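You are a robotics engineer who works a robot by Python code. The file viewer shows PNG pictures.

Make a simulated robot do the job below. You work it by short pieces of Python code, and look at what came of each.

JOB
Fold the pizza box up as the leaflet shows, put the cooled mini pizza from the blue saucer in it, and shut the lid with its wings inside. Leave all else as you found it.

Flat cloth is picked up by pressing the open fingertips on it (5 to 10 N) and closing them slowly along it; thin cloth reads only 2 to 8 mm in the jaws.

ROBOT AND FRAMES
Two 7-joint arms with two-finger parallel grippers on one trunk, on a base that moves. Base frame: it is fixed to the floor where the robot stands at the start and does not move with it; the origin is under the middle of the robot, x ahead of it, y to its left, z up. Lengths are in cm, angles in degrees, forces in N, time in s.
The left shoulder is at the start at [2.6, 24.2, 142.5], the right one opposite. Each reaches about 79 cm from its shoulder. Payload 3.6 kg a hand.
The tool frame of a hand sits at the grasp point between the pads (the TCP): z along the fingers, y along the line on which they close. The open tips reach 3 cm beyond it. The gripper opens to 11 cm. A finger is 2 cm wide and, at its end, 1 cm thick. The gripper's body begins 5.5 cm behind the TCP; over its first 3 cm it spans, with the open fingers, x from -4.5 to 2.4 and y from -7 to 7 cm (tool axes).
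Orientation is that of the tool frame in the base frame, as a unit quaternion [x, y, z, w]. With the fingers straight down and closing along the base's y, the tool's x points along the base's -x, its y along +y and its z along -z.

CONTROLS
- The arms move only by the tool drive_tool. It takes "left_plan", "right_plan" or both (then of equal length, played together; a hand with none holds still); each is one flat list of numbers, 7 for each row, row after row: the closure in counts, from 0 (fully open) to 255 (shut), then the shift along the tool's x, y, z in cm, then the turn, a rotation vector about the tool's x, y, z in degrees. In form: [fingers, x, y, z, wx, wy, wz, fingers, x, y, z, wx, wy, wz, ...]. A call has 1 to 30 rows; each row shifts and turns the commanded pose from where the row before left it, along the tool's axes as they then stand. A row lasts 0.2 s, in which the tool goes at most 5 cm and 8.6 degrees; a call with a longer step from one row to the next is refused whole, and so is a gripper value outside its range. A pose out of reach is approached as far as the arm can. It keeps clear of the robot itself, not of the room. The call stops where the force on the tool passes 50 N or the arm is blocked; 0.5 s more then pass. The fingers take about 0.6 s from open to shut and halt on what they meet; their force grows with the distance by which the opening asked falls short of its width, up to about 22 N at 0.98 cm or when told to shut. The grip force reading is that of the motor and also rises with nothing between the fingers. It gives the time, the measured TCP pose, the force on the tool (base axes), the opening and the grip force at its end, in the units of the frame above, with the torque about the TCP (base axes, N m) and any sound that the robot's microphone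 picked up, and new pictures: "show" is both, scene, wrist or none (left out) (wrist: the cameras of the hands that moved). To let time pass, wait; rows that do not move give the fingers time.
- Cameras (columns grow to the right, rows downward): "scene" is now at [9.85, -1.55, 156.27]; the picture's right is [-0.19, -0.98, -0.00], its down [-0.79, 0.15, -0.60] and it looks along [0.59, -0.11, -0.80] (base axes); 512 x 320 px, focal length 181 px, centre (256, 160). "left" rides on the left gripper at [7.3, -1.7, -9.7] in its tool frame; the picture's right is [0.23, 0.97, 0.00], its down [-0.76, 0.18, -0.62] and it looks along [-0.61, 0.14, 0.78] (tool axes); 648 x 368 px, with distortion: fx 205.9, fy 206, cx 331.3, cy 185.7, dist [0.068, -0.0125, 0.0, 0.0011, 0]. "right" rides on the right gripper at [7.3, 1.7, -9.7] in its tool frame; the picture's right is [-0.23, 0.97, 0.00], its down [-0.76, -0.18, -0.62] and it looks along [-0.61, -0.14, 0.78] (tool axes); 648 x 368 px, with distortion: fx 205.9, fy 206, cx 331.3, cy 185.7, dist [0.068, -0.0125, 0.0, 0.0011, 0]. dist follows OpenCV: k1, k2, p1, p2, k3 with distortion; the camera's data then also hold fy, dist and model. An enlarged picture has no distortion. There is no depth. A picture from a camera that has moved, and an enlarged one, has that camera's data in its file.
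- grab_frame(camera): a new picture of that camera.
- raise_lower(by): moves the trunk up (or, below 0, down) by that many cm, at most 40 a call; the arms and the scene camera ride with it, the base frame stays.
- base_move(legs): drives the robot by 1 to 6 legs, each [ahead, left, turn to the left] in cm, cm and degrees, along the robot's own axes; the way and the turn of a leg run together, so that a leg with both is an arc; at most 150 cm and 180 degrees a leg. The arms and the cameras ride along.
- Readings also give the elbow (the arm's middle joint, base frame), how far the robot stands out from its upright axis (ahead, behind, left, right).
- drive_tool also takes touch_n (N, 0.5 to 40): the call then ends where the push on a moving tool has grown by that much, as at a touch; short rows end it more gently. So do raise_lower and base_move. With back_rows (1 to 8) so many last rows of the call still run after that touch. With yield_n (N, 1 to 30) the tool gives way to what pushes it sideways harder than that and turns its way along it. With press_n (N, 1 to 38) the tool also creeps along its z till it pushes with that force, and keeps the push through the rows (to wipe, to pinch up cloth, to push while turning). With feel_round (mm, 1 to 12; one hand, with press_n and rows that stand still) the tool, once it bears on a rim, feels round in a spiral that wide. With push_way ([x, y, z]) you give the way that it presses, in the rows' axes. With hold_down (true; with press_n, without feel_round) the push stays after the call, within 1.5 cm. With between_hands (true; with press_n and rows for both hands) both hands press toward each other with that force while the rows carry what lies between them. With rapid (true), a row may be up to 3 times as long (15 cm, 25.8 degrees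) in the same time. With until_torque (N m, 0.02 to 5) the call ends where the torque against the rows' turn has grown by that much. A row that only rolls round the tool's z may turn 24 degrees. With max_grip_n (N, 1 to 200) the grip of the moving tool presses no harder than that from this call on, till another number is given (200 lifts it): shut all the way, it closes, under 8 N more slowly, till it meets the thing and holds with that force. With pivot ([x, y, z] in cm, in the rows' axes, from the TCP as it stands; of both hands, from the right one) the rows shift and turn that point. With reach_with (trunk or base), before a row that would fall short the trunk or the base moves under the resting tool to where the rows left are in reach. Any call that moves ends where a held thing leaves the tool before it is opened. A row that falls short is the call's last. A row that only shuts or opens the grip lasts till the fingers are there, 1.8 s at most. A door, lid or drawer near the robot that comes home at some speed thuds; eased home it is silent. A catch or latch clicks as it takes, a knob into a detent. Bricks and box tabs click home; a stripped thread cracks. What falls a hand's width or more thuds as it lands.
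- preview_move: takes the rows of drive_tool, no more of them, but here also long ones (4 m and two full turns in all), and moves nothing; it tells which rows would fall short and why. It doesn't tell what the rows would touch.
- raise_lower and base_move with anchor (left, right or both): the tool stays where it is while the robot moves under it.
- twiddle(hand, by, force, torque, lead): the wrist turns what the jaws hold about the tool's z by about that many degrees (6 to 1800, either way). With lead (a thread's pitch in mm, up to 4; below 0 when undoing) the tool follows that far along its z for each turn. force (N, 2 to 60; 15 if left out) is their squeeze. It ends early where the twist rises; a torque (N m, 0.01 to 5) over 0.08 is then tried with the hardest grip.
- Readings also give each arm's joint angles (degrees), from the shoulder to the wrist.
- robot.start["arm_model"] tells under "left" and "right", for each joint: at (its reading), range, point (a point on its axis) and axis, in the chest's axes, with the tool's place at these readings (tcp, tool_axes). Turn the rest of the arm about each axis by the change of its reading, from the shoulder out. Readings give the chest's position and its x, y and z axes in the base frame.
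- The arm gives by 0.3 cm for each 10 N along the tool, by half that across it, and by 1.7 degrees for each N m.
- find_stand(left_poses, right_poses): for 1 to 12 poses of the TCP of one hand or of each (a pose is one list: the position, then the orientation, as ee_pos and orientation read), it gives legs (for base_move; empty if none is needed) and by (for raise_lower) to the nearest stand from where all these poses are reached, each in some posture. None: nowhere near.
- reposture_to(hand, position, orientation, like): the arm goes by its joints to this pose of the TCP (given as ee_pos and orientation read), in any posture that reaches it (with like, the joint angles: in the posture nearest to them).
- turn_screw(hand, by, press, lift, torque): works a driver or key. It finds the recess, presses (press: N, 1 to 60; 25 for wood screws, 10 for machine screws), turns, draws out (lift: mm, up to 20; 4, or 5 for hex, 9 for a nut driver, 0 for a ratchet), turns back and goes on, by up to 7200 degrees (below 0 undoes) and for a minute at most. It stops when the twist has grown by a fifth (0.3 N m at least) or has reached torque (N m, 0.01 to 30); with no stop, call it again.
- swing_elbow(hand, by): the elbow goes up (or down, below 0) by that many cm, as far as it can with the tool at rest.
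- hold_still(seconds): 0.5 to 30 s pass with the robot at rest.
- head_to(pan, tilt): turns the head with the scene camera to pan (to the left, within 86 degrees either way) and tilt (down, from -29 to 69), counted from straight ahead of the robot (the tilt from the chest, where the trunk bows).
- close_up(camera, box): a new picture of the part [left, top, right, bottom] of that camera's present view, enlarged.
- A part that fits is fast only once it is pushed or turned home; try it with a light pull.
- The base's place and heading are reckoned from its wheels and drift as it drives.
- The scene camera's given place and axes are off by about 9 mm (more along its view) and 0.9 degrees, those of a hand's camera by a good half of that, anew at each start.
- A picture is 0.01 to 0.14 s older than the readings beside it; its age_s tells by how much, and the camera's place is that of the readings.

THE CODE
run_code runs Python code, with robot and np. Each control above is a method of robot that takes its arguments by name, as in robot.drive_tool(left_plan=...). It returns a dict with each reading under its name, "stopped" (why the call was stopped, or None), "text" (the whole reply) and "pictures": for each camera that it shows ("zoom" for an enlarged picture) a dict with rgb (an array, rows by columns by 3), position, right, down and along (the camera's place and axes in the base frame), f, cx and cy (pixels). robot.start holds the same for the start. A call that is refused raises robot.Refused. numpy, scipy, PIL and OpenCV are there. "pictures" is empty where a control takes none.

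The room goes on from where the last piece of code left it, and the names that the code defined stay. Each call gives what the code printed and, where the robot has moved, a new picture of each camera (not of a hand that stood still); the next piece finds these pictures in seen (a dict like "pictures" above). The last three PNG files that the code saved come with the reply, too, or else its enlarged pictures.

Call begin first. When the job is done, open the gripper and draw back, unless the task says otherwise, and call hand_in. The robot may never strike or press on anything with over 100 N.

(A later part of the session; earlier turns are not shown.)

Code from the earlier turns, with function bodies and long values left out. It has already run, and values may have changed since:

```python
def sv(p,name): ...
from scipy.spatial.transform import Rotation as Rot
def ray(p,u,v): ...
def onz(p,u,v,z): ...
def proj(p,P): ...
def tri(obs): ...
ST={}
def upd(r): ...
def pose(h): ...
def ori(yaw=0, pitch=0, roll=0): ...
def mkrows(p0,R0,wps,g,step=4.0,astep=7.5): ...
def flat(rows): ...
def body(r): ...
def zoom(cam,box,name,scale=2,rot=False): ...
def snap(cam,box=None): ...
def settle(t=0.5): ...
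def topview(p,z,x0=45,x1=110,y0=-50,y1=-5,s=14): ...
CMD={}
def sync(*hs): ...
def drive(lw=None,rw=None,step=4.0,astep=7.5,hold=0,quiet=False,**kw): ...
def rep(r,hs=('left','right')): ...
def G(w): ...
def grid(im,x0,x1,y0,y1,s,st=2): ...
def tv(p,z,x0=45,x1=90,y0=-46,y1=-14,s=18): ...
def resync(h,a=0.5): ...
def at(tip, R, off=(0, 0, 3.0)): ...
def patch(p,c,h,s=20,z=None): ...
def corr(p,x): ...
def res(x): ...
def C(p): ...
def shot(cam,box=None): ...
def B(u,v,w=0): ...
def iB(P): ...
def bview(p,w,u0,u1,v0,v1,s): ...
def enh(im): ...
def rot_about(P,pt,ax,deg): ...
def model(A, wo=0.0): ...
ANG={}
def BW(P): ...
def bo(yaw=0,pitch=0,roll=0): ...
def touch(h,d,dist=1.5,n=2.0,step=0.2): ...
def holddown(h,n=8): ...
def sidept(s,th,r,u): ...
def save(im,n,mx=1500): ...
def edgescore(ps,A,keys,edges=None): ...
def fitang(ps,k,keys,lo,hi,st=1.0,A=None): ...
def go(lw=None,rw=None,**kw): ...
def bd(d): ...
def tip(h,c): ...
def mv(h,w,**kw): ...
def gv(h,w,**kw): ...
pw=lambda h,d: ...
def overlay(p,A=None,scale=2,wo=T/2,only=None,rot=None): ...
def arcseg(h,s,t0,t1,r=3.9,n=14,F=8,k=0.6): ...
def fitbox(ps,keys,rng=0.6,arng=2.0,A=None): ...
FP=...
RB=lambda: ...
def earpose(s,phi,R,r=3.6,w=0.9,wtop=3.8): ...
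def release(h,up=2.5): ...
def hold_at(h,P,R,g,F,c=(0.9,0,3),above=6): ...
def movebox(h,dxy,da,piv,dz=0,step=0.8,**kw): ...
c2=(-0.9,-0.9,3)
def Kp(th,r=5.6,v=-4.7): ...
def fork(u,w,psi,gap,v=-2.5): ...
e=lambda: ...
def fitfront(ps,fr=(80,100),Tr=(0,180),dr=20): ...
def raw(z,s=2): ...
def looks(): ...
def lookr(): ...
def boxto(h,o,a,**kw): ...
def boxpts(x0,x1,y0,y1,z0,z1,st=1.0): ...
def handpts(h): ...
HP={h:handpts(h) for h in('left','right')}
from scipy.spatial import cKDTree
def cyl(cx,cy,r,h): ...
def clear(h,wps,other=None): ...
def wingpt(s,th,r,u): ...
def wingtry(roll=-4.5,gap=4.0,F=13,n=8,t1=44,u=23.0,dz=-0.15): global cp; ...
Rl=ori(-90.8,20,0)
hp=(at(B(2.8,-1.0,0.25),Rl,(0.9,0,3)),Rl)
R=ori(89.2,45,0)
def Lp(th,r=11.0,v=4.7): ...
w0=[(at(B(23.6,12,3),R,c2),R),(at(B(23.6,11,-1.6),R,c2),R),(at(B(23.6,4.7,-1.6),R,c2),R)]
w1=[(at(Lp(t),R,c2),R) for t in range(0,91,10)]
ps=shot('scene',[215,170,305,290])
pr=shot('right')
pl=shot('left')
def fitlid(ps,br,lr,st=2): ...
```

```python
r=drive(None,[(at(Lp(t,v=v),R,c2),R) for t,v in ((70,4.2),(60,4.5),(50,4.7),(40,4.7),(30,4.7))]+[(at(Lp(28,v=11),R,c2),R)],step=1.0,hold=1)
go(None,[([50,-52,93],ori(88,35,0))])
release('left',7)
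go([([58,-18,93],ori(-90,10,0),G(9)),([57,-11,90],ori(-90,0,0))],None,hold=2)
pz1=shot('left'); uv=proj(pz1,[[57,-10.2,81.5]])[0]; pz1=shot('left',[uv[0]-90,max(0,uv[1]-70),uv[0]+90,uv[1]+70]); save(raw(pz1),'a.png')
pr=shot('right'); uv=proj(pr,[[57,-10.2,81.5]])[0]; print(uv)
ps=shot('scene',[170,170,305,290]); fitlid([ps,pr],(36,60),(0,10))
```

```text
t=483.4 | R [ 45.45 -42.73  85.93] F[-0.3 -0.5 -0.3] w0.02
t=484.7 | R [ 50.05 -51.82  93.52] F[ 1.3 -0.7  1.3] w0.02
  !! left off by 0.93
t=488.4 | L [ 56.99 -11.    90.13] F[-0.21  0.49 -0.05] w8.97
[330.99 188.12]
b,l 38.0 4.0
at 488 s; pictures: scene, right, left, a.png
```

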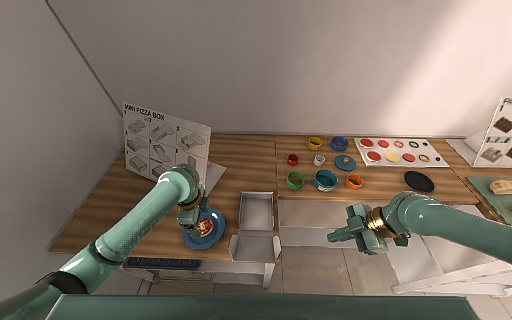

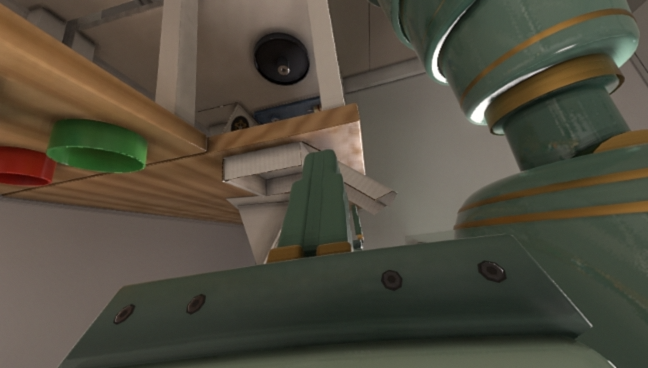

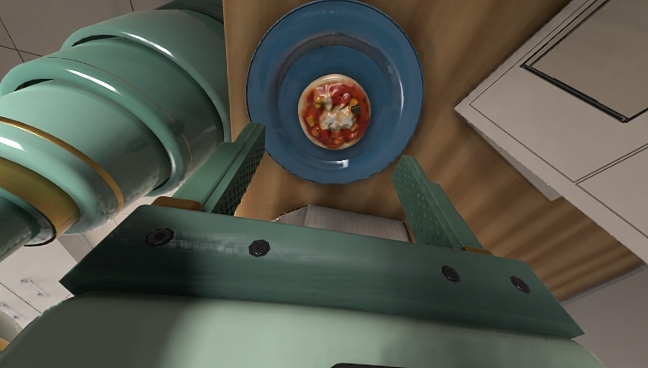

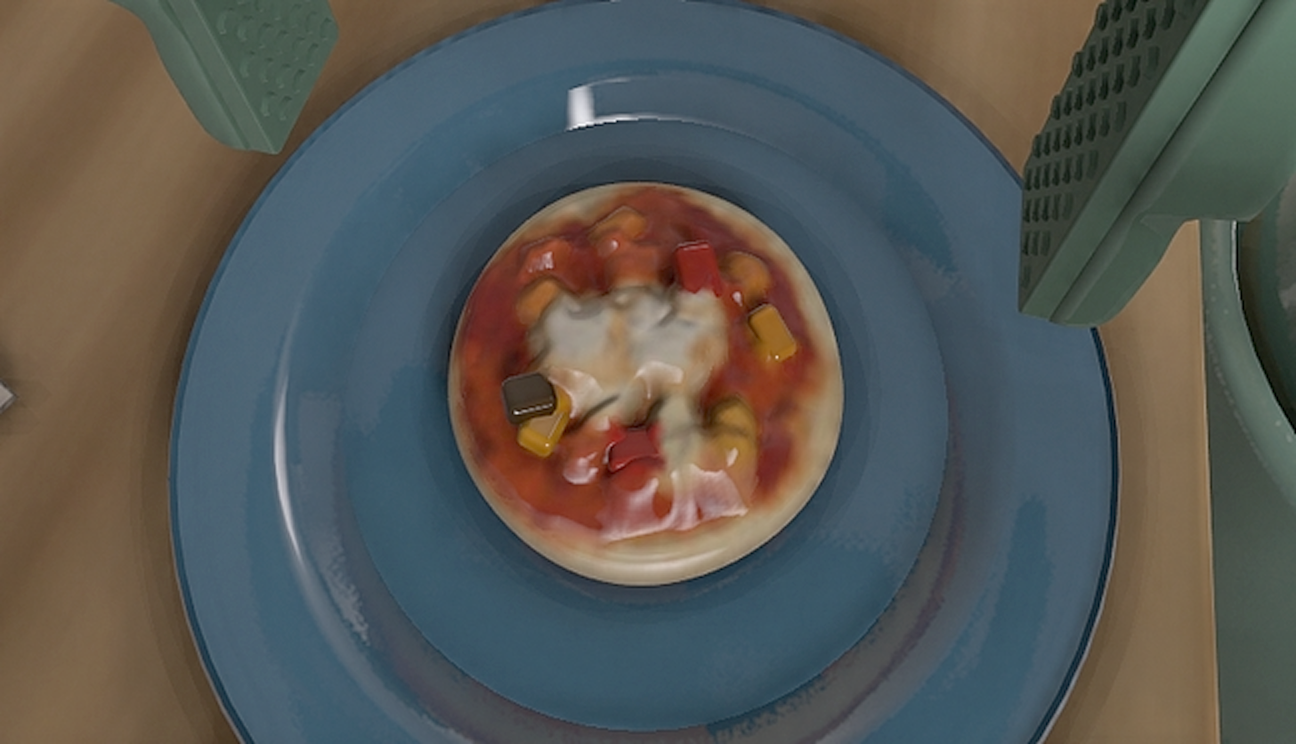

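```python
go([([53,-13,88.5],ori(-20,25,0),G(9))],None,hold=2)
p=shot('left'); uv=proj(p,[[57,-10.2,81.5]])[0]; print(uv); pz2=shot('left',[uv[0]-90,max(0,uv[1]-60),uv[0]+90,uv[1]+60]); save(raw(pz2),'a.png')
def un(p,u,v,s=2):
    H,W=p['rgb'].shape[:2]
    return ((W*s-1-u+0.5)/s-0.5,(H*s-1-v+0.5)/s-0.5) if p['cam']!='scene' else ((u+.5)/s-.5,(v+.5)/s-.5)
def circ(p,pts,z):
    Q=np.array([onz(p,*un(p,*q),z)[:2] for q in pts]); A=np.c_[2*Q,np.ones(len(Q))]; x=np.linalg.lstsq(A,(Q**2).sum(1),rcond=None)[0]
    return x[:2],round(float(np.sqrt(x[2]+x[:2]@x[:2])),2)
for z in (80.5,81,81.5,82): print(z,circ(pz1,[(448,375),(843,385),(645,181),(645,585)],z),circ(pz1,[(345,400),(947,420),(640,118),(650,730)],z))
```

```text
t=491.2 | L [ 52.89 -13.02  88.67] F[0.2  0.21 0.11] w8.97
[379.58 130.18]
80.5 (array([ 57.1, -10.8]), 3.39) (array([ 57.04, -10.58]), 5.04)
81 (array([ 57.05, -10.63]), 3.3) (array([ 57.  , -10.41]), 4.91)
81.5 (array([ 57.  , -10.45]), 3.21) (array([ 56.95, -10.24]), 4.77)
82 (array([ 56.96, -10.28]), 3.12) (array([ 56.91, -10.08]), 4.64)
at 491 s; pictures: scene, left, a.png
```

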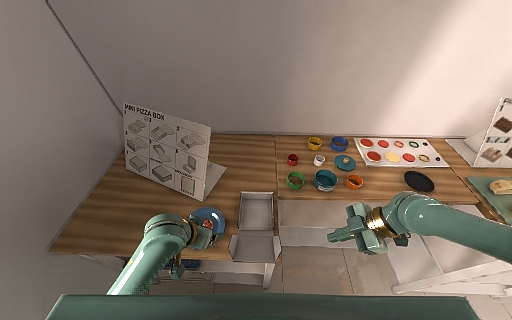

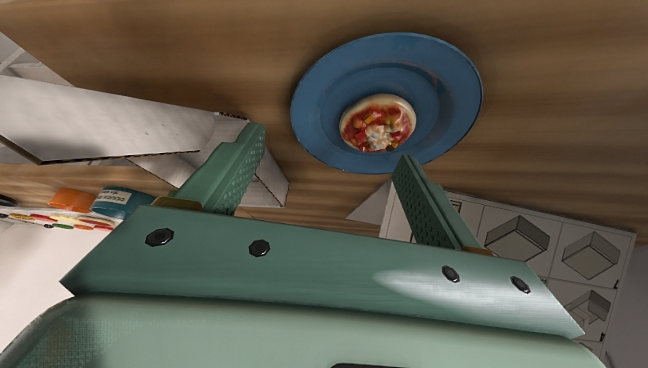

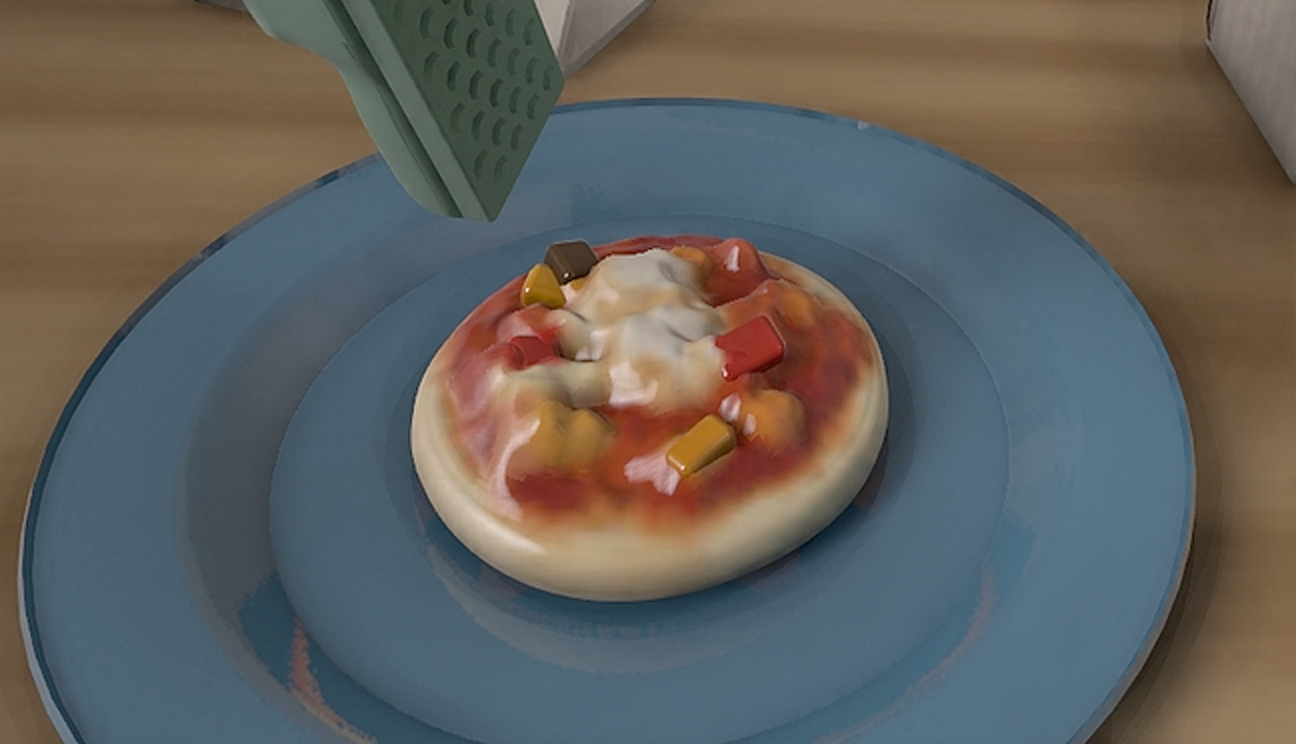

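```python
for z in (80.3,80.5,80.7,81,81.3,81.6): print(z,circ(pz2,[(411,425),(888,395),(615,601),(690,236),(470,535),(820,525)],z),circ(pz2,[(270,510),(1009,460),(680,215),(400,700),(900,675),(370,312)],z))
print('olive',tri([(pz1,*un(pz1,528,395)),(pz2,*un(pz2,570,255))]),'yellow',tri([(pz1,*un(pz1,770,330)),(pz2,*un(pz2,700,440))]))
```

```text
80.3 (array([ 58.06, -10.49]), 3.62) (array([ 57.3 , -10.56]), 5.18)
80.5 (array([ 57.84, -10.5 ]), 3.57) (array([ 57.1 , -10.57]), 5.1)
80.7 (array([ 57.63, -10.51]), 3.52) (array([ 56.89, -10.58]), 5.03)
81 (array([ 57.3 , -10.53]), 3.44) (array([ 56.58, -10.59]), 4.92)
81.3 (array([ 56.98, -10.55]), 3.36) (array([ 56.28, -10.61]), 4.81)
81.6 (array([ 56.66, -10.56]), 3.29) (array([ 55.97, -10.63]), 4.7)
olive (array([58.51, -9.22, 82.43]), [0.01, 0.01]) yellow (array([ 55.13, -11.15,  82.09]), [0.01, 0.01])
at 491 s; pictures: none, as the robot has not moved
```

```python
R=ori(-90.8,0,0); PZ=np.array([57.02,-10.53,0])
go([([56,-11,90],ori(-50,10,0)),(PZ+[0,0,88],R,G(8.0))],None,hold=1)
go([(PZ+[0,0,85.8],R)],None,step=1,hold=1)
r=drive([(PZ+[0,0,83.72],R)],None,step=0.3,touch_n=3); 
r=drive([(CMD['left'][0],None,255,8)],None,max_grip_n=5); print(r['left_finger_force'])
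save(raw(shot('left'),2),'a.png')
```

```text
t=493.9 | L [ 57.1  -10.43  88.11] F[ 0.7  0.1 -0.4] w7.97
t=495.1 | L [ 57.02 -10.72  85.86] F[-0.3  0.6  0. ] w7.97
t=497.0 | L [ 56.94 -10.61  83.87] F[ 0.2  0.3 -0.6] w7.97
t=499.8 | L [ 56.98 -10.63  83.85] F[ 0.   -0.07  0.13] w6.44
4.7
at 500 s; pictures: scene, left, a.png
```

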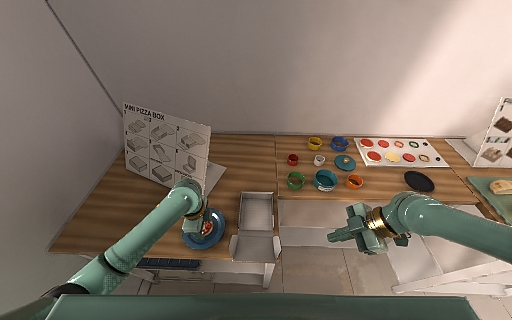

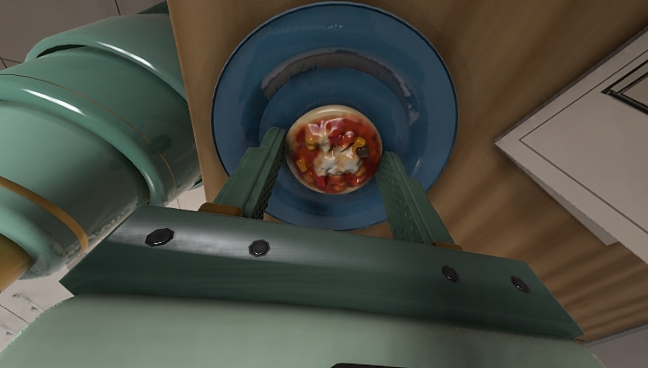

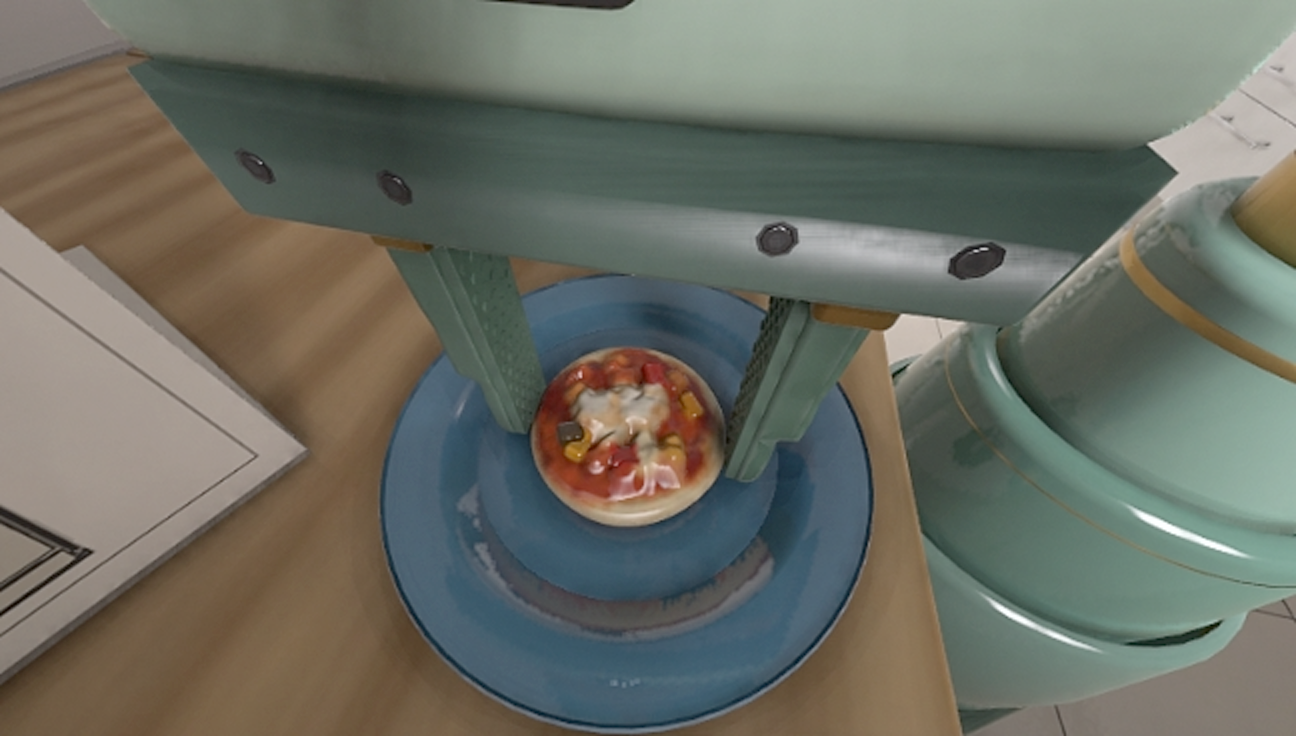

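```python
sync('left'); P,R=CMD['left']
r=drive([(P+[0,0,1.0],None)],None,step=0.3,hold=1)
a=shot('left')
if ST['left_width']>6.1 and not r['stopped']:
    r=drive([(P+[0,0,5.2],None)],None,step=0.8,hold=1)
    ps=shot('scene',[215,170,305,290]); fitbox([ps],['b','t','sL','sR','base'],0.4,1.0)
    T0=B(6.2,0,0); r=drive([([61,-17,P[2]+5.2],None),([T0[0],T0[1],P[2]+5.2],None)],None,step=1.2,hold=1)
save(np.hstack([raw(a,1),raw(shot('left'),1)]),'a.png')
```

```text
t=500.9 | L [ 57.01 -10.6   84.86] F[-0.2  0.4 -1.5] w6.44
t=502.6 | L [ 56.98 -10.48  89.23] F[-0.4  0.3 -0.8] w6.44
box shift [ 0.31 -0.04 -0.97] {'o': array([ 69.06, -29.38,  80.15]), 'a': np.float64(178.23463333333333)}
t=506.6 | L [ 63.   -29.18  89.06] F[ 0.  -0.2 -0.1] w6.44
at 507 s; pictures: scene, left, a.png
```

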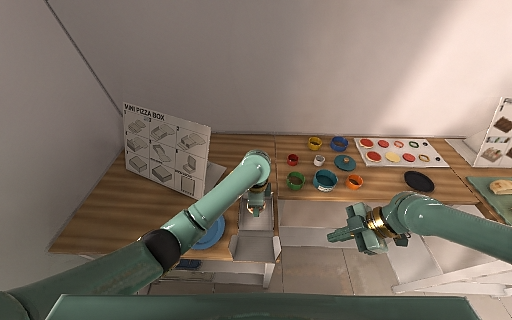

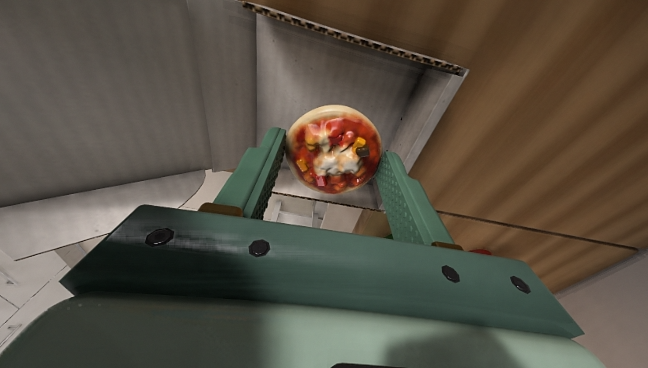

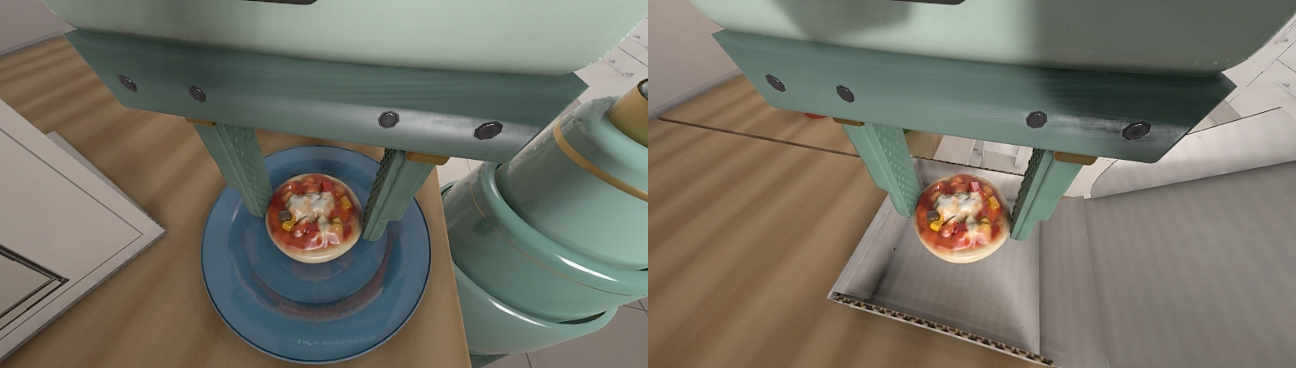

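```python
P,R=CMD['left']
r=drive([([P[0],P[1],84.5],None)],None,step=0.8,hold=1)
r=drive([([P[0],P[1],83.6],None)],None,step=0.15,touch_n=1.5)
r=settle(); rep(r,['left']); sync('left')
r=drive([(CMD['left'][0],None,G(7.6),4)],None,max_grip_n=200)
go([(CMD['left'][0]+[0,0,7],None),([58,-16,94],ori(-90,20,0),255)],None,step=1.5,hold=1)
ps=shot('scene',[215,170,305,290]); pr=shot('right'); pl=shot('left')
fitbox([ps,pr,pl],['b','t','sL','sR','base'],0.4,1.0); fitlid([ps,pr,pl],(32,50),(0,10),1); save(overlay(ps),'a.png')
```

```text
t=508.4 | L [ 63.13 -29.16  84.25] F[ 0.   0.3 -0.5] w6.44
t=510.5 | L [ 63.04 -29.09  83.6 ] F[0.  0.8 1.4] w6.44
   > stopped in row 6 (left hand): the force on the tool changed by as much as was asked; the commanded pose now lies on the row's line, as far along as the tool got
t=511.0 | L [ 63.04 -29.1   83.6 ] F[0.38 0.79 1.  ] w6.44
t=512.1 | L [ 62.96 -29.11  83.51] F[-0.02  0.05  0.35] w7.55
t=515.7 | L [ 57.96 -16.    93.98] F[ 0.5 -0.7  0. ] w0.01
box shift [0.   0.06 0.32] {'o': array([ 69.06, -29.28,  80.15]), 'a': np.float64(178.5513)}
b,l 39.0 2.0
at 516 s; pictures: scene, left, a.png
```

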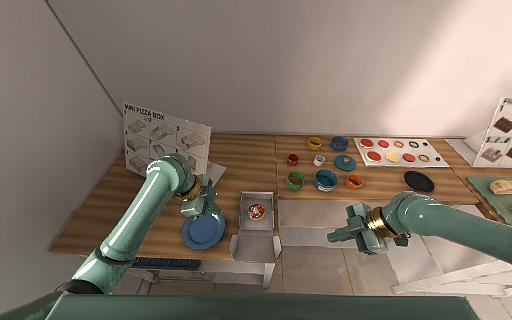

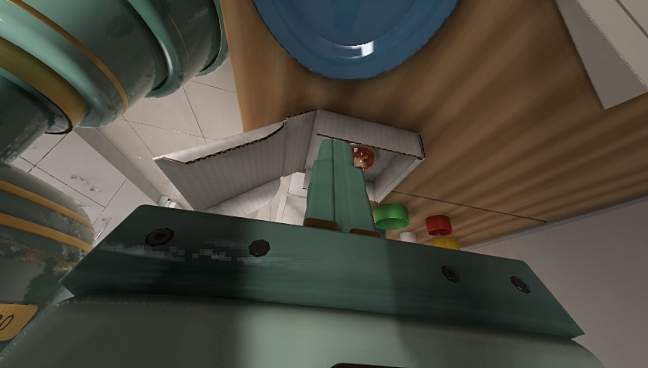

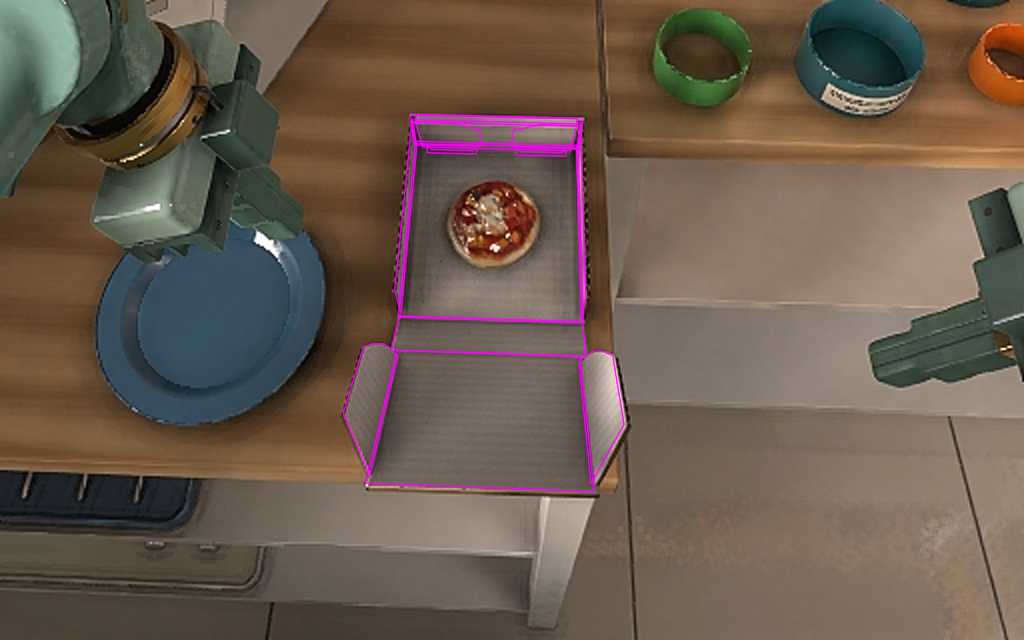

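```python
def lidframe(g,b=91):
    H=np.array([12.55+3.93*np.cos(np.radians(b)),0,0.125+3.93*np.sin(np.radians(b))]); t=np.radians(g)
    return H,np.array([-np.cos(t),0,np.sin(t)]),np.array([np.sin(t),0,np.cos(t)])
def LP(g,a,v,n,b=91):
    H,d,nn=lidframe(g,b); return B(*(H+a*d+n*nn+[0,v,0]))
FD=np.concatenate([np.linspace(FP[i],FP[i+4],8) for i in range(len(FP)-4)]+[np.linspace(FP[i],FP[i]+[0,0,-4],12) for i in range(len(FP)-4,len(FP))])
def lidpush(g,b,a,v,R):
    H,d,n=lidframe(g,b); Q=(RB().inv()*R).apply(FD-[0,0,3]); Q=Q[np.abs(Q[:,1]+v)<5.8]
    return (at(LP(g,a,v,0.125-(Q@n).min(),b),R),R)
def vblock(g,s,a=9.0,delta=0.0,gap=3.2,up=0.0,b=91,go_=None):
    H,d,n=lidframe(g if go_ is None else go_,b); inw=np.array([0,-s,0.]); z=(-n+inw)/2**.5; x=-d; y=np.cross(z,x)
    R=RB()*Rot.from_matrix(np.stack([x,y,z],1)); k=gap/2**.5/2
    return (at(LP(g,a,s*(5.85-k+delta),0.125-k+up,b),R),R,G(gap))
def boxcloud(A):
    out=[]
    for k,P in model(A).items():
        if k in('l','wL','wR','b'):
            P=BW(P); cen=P.mean(0); E=np.concatenate([np.linspace(P[i],P[(i+1)%len(P)],20) for i in range(len(P))])
            out+=[cen+(E-cen)*f for f in (1,.75,.5,.25)]
    return np.concatenate(out)
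def lidclear(h,wp,g,b=91):
    Q=np.array(wp[0])+wp[1].apply(HP[h]); return round(float(cKDTree(boxcloud({**ANG,'b':b,'l':180-g-b})).query(Q)[0].min()),1)
Rl=ori(-91.45,32,0); hp=(at(B(1.8,-6.2,4.0),Rl),Rl); clear('left',[hp]); print('holder-lid',lidclear('left',hp,52))
R=ori(88.55,45,0)
path=[(150,33,7.5,4.5),(139,39,7.5,4.5),(125,50,7.5,4.5),(110,61,7.7,4.2),(95,72,8,3.5),(82,82,8.2,3.0),(68,91,8.5,2.5),(60,91,8.5,2.5),(52,91,8.5,2.5)]
w1=[lidpush(*p_,R) for p_ in path]; clear('right',w1,hp); print([lidclear('right',w,p_[0],p_[1]) for w,p_ in zip(w1,path)])
print(robot.preview_move(right_plan=flat(mkrows(*CMD['right'],w1,255,step=30,astep=30)))['text'])
vb=[vblock(52,-1,delta=4,up=2),vblock(52,-1,delta=1.5),vblock(52,-1),vblock(35,-1),vblock(20,-1),vblock(0,-1,delta=-0,go_=10)]
clear('left',vb,w1[-1]); print([np.round(w[0],1) for w in vb])
print(robot.preview_move(left_plan=flat(mkrows(*CMD['left'],[hp]+vb,255,step=30,astep=30)))['text'])
```

```text
left {'saucer': 6.1, 'leaf': 2.4}
holder-lid 1.2
right {'zmin': 4.5}
[2.0, 2.2, 2.7, 3.3, 3.8, 4.0, 4.2, 4.4, 4.7]
every row is in reach
left {'saucer': 1.2, 'leaf': 3.5, 'zmin': 3.7}
[array([ 59.9, -18.2,  93.2]), array([ 61.5, -20.7,  92. ]), array([ 61.4, -22.2,  92. ]), array([ 63.5, -22.3,  90.3]), array([ 64.8, -22.3,  88.3]), array([ 65.4, -22.3,  85.3])]
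every row is in reach
at 516 s; pictures: scene
```

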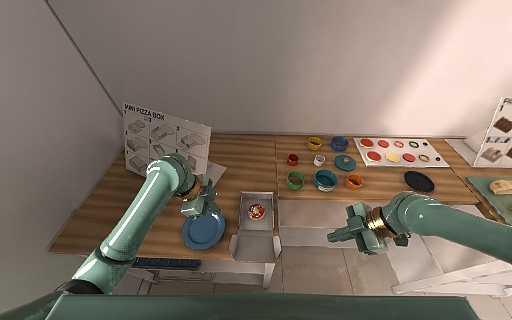

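```python
Rl=ori(-91.45,30,0); hp=(at(B(1.8,-6.2,4.0),Rl),Rl)
go([(hp[0]+[-3,0,5],Rl),(hp[0]+[0,0,3],Rl),(hp[0]+[0,0,0.9],Rl)],None,hold=2,step=2)
print(tip('left',(0,0,3)))
touch('left',[0,0,-1]); print(tip('left',(0,0,3))); holddown('left',14); print(tip('left',(0,0,3)))
go(None,[(w1[0][0]+[0,-7,0],R),w1[0]],hold=1,step=2)
pl=shot('left'); uv=proj(pl,[B(1.8,-6.2,3)])[0]; z=shot('left',[uv[0]-70,uv[1]-50,uv[0]+70,uv[1]+50]); save(overlay(z,only=['sR','f','t']),'a.png')
```

```text
t=518.0 | L [ 67.3  -21.59  87.63] F[ 0.18 -0.18 -0.46] w0.01
[ 1.95 -6.15  4.88]
t=520.0 | L [ 67.46 -21.41  86.66] F[-0.5  0.7  1.4] w0.01
   > stopped in row 8 (left hand): the force on the tool changed by as much as was asked; the commanded pose now lies on the row's line, as far along as the tool got
[ 1.8  -6.34  3.91]
t=521.2 | L [ 67.42 -21.42  86.61] F[-0.54  1.32 11.49] w0.01
[ 1.83 -6.3   3.87]
t=524.0 | R [ 44.91 -35.45  85.75] F[ 0.1  0.3 -0.3] w0.02
at 524 s; pictures: scene, right, left, a.png
```

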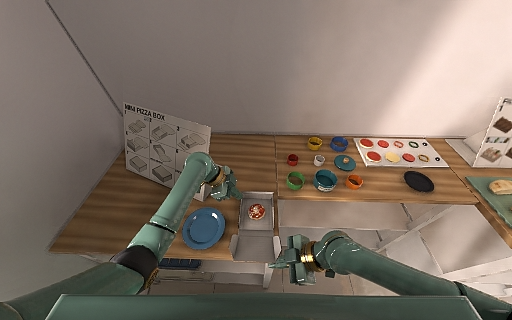

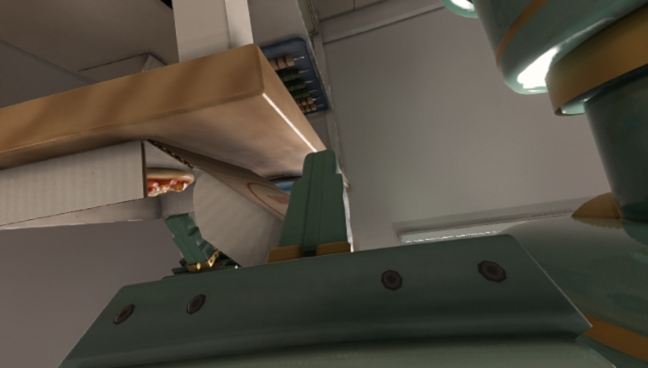

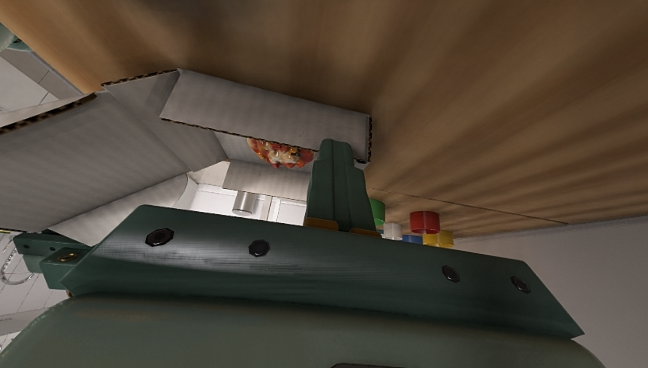

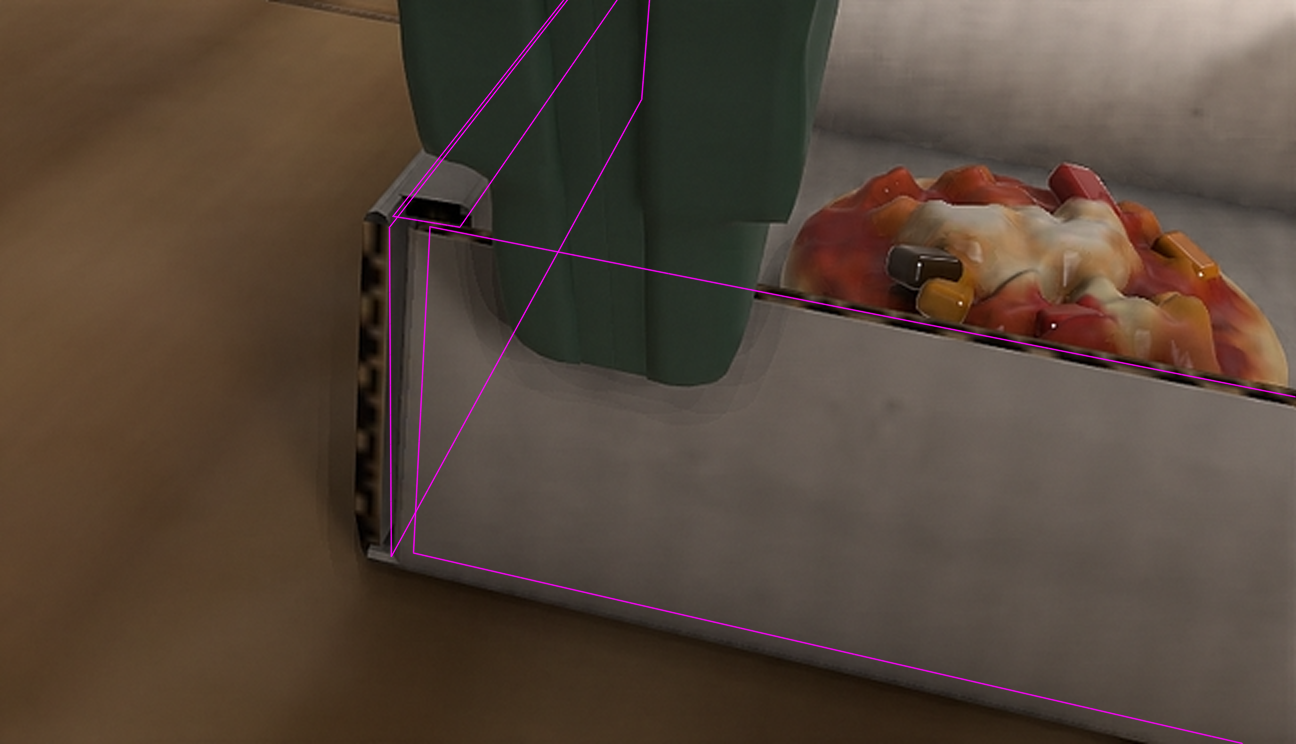

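```python
r=drive(None,w1[1:6],step=0.8,hold=2); rep(r)
ps=shot('scene',[215,170,305,260]); pr=shot('right'); pl=shot('left')
fitlid([ps,pr,pl],(70,94),(4,30)); save(overlay(ps),'a.png'); save(overlay(pr),'b.png')
```

```text
t=528.5 | R [ 55.86 -33.87  94.37] F[-1.05 -1.2  -0.13] w0.02
t=528.5 | L [ 67.38 -21.35  86.62] F[ 0.04  6.06 13.83] w0.01 | R [ 55.86 -33.87  94.37] F[-1.05 -1.2  -0.13] w0.02
b,l 84.0 4.0
at 529 s; pictures: scene, right, a.png, b.png
```

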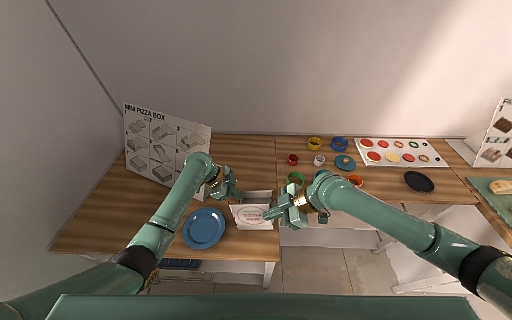

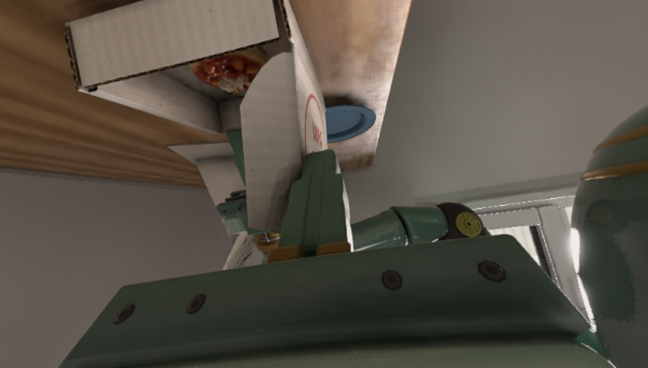

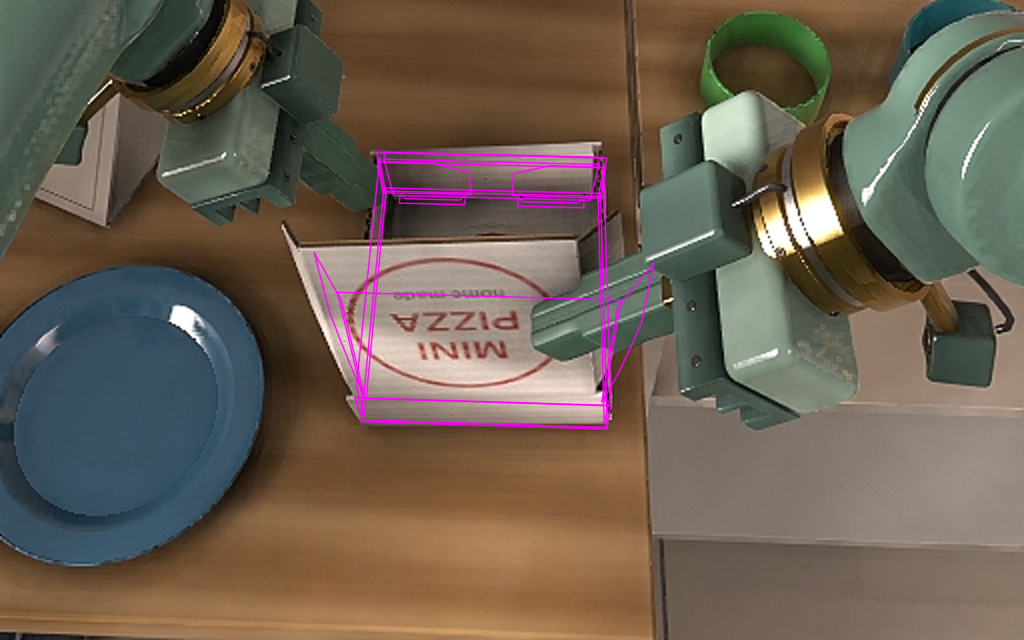

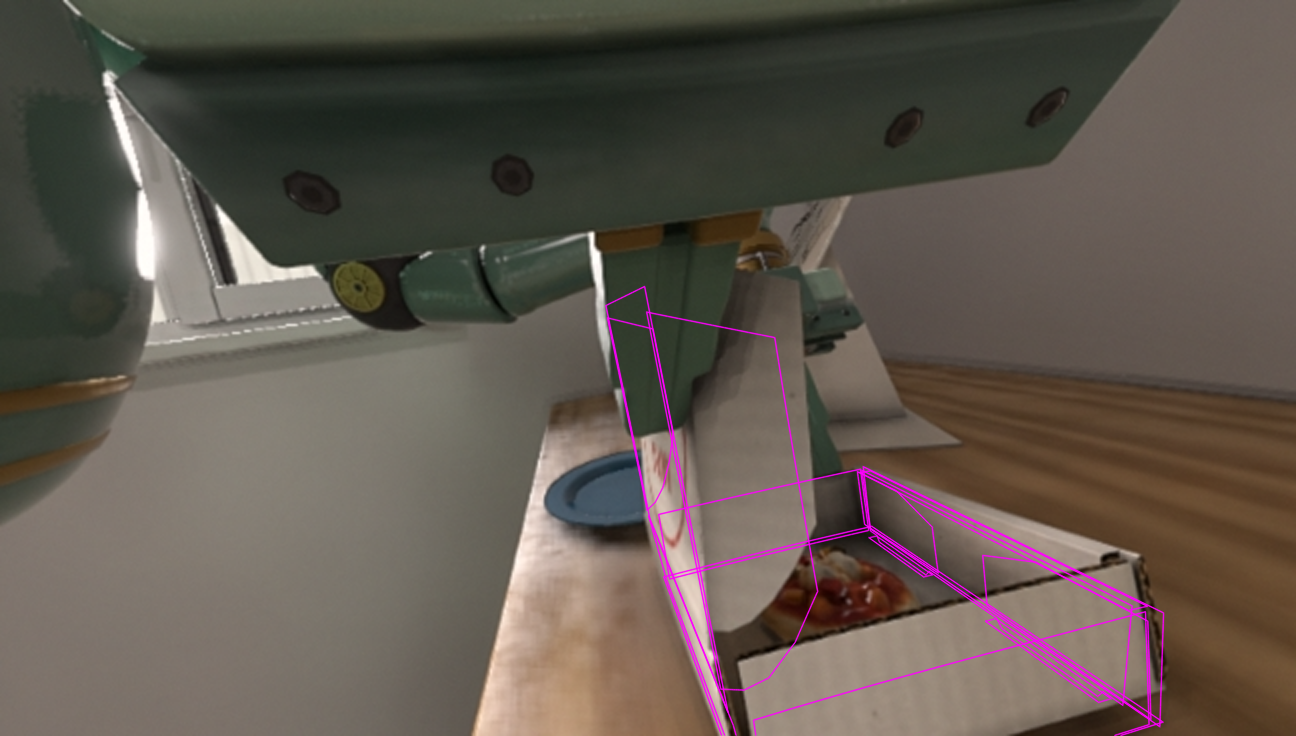

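```python
P,_=CMD['right']
r=drive(None,[(P+[0,-1.4,-1.0],None)],step=0.3,hold=2); rep(r)
ps=shot('scene',[215,170,305,260]); pr=shot('right'); pl=shot('left')
fitlid([ps,pr,pl],(70,94),(4,30)); save(overlay(ps),'a.png'); save(overlay(pr),'b.png')
```

```text
t=530.2 | R [ 55.76 -35.42  93.39] F[-0.71  0.3   0.02] w0.02
t=530.2 | L [ 67.46 -21.63  86.65] F[-0.11 -1.6  13.66] w0.01 | R [ 55.76 -35.42  93.39] F[-0.71  0.3   0.02] w0.02
b,l 86.0 10.0
at 530 s; pictures: scene, right, left, a.png, b.png
```

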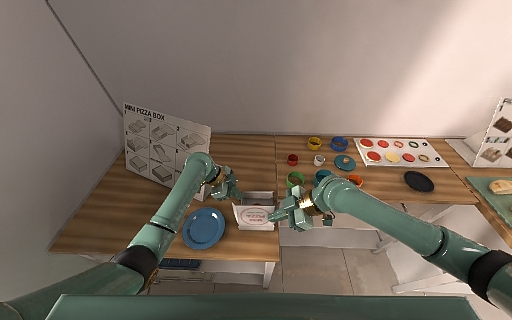

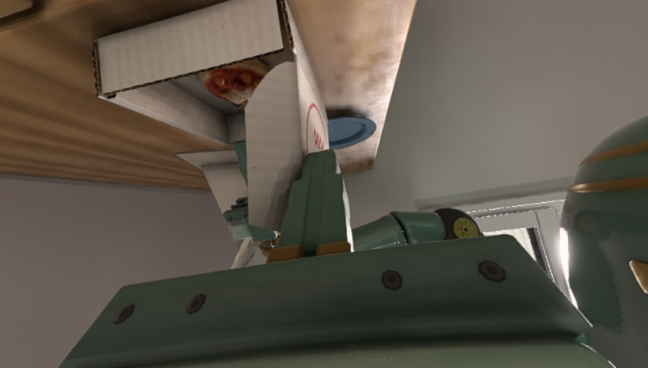

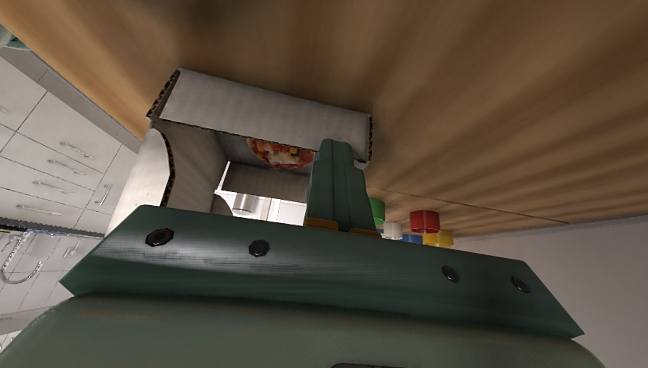

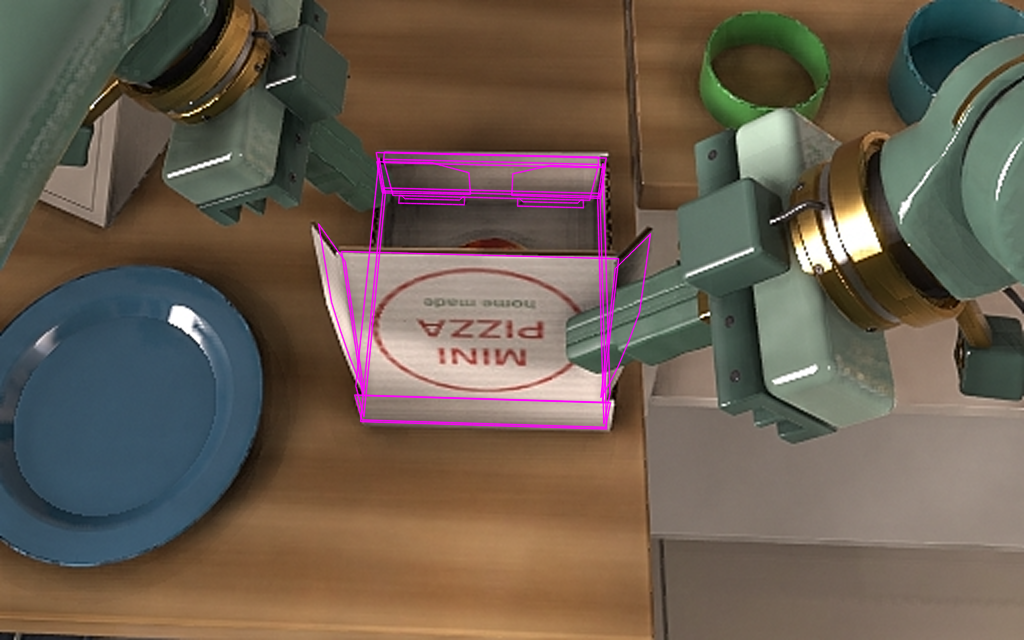

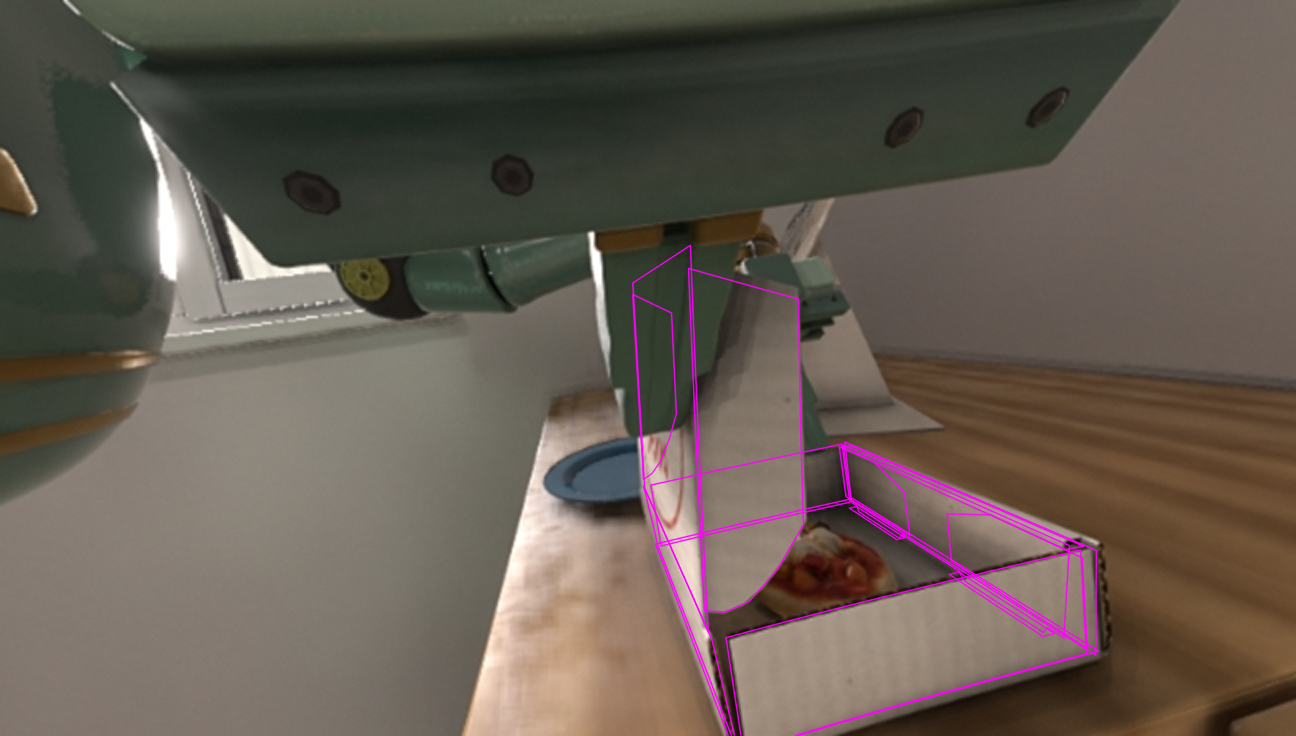

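```python
def inlid(P,g,b):
    H,d,n=lidframe(g,b); q=iB(P)-H; return np.array([q@d,q[1],q@n])
q=inlid(pose('right')[0]+pose('right')[1].apply([0,0,3]),84,86); print(q)
a0,v0=q[0],q[1]
w=[lidpush(g,b,a0,v0,R) for g,b in ((76,90),(68,91),(60,91),(52,91))]
r=drive(None,w,step=0.5,hold=2); rep(r)
ps=shot('scene',[215,170,305,260]); pr=shot('right'); pl=shot('left')
fitlid([ps,pr,pl],(84,100),(24,50)); save(overlay(ps),'a.png'); save(overlay(pr),'b.png')
```

```text
[7.   4.35 1.07]
t=532.7 | R [ 59.91 -35.42  92.57] F[-1.88 -1.    0.31] w0.02
t=532.7 | L [ 67.56 -21.51  86.54] F[ 0.16  1.16 12.85] w0.01 | R [ 59.91 -35.42  92.57] F[-1.88 -1.    0.31] w0.02
b,l 94.0 34.0
at 533 s; pictures: scene, right, a.png, b.png
```

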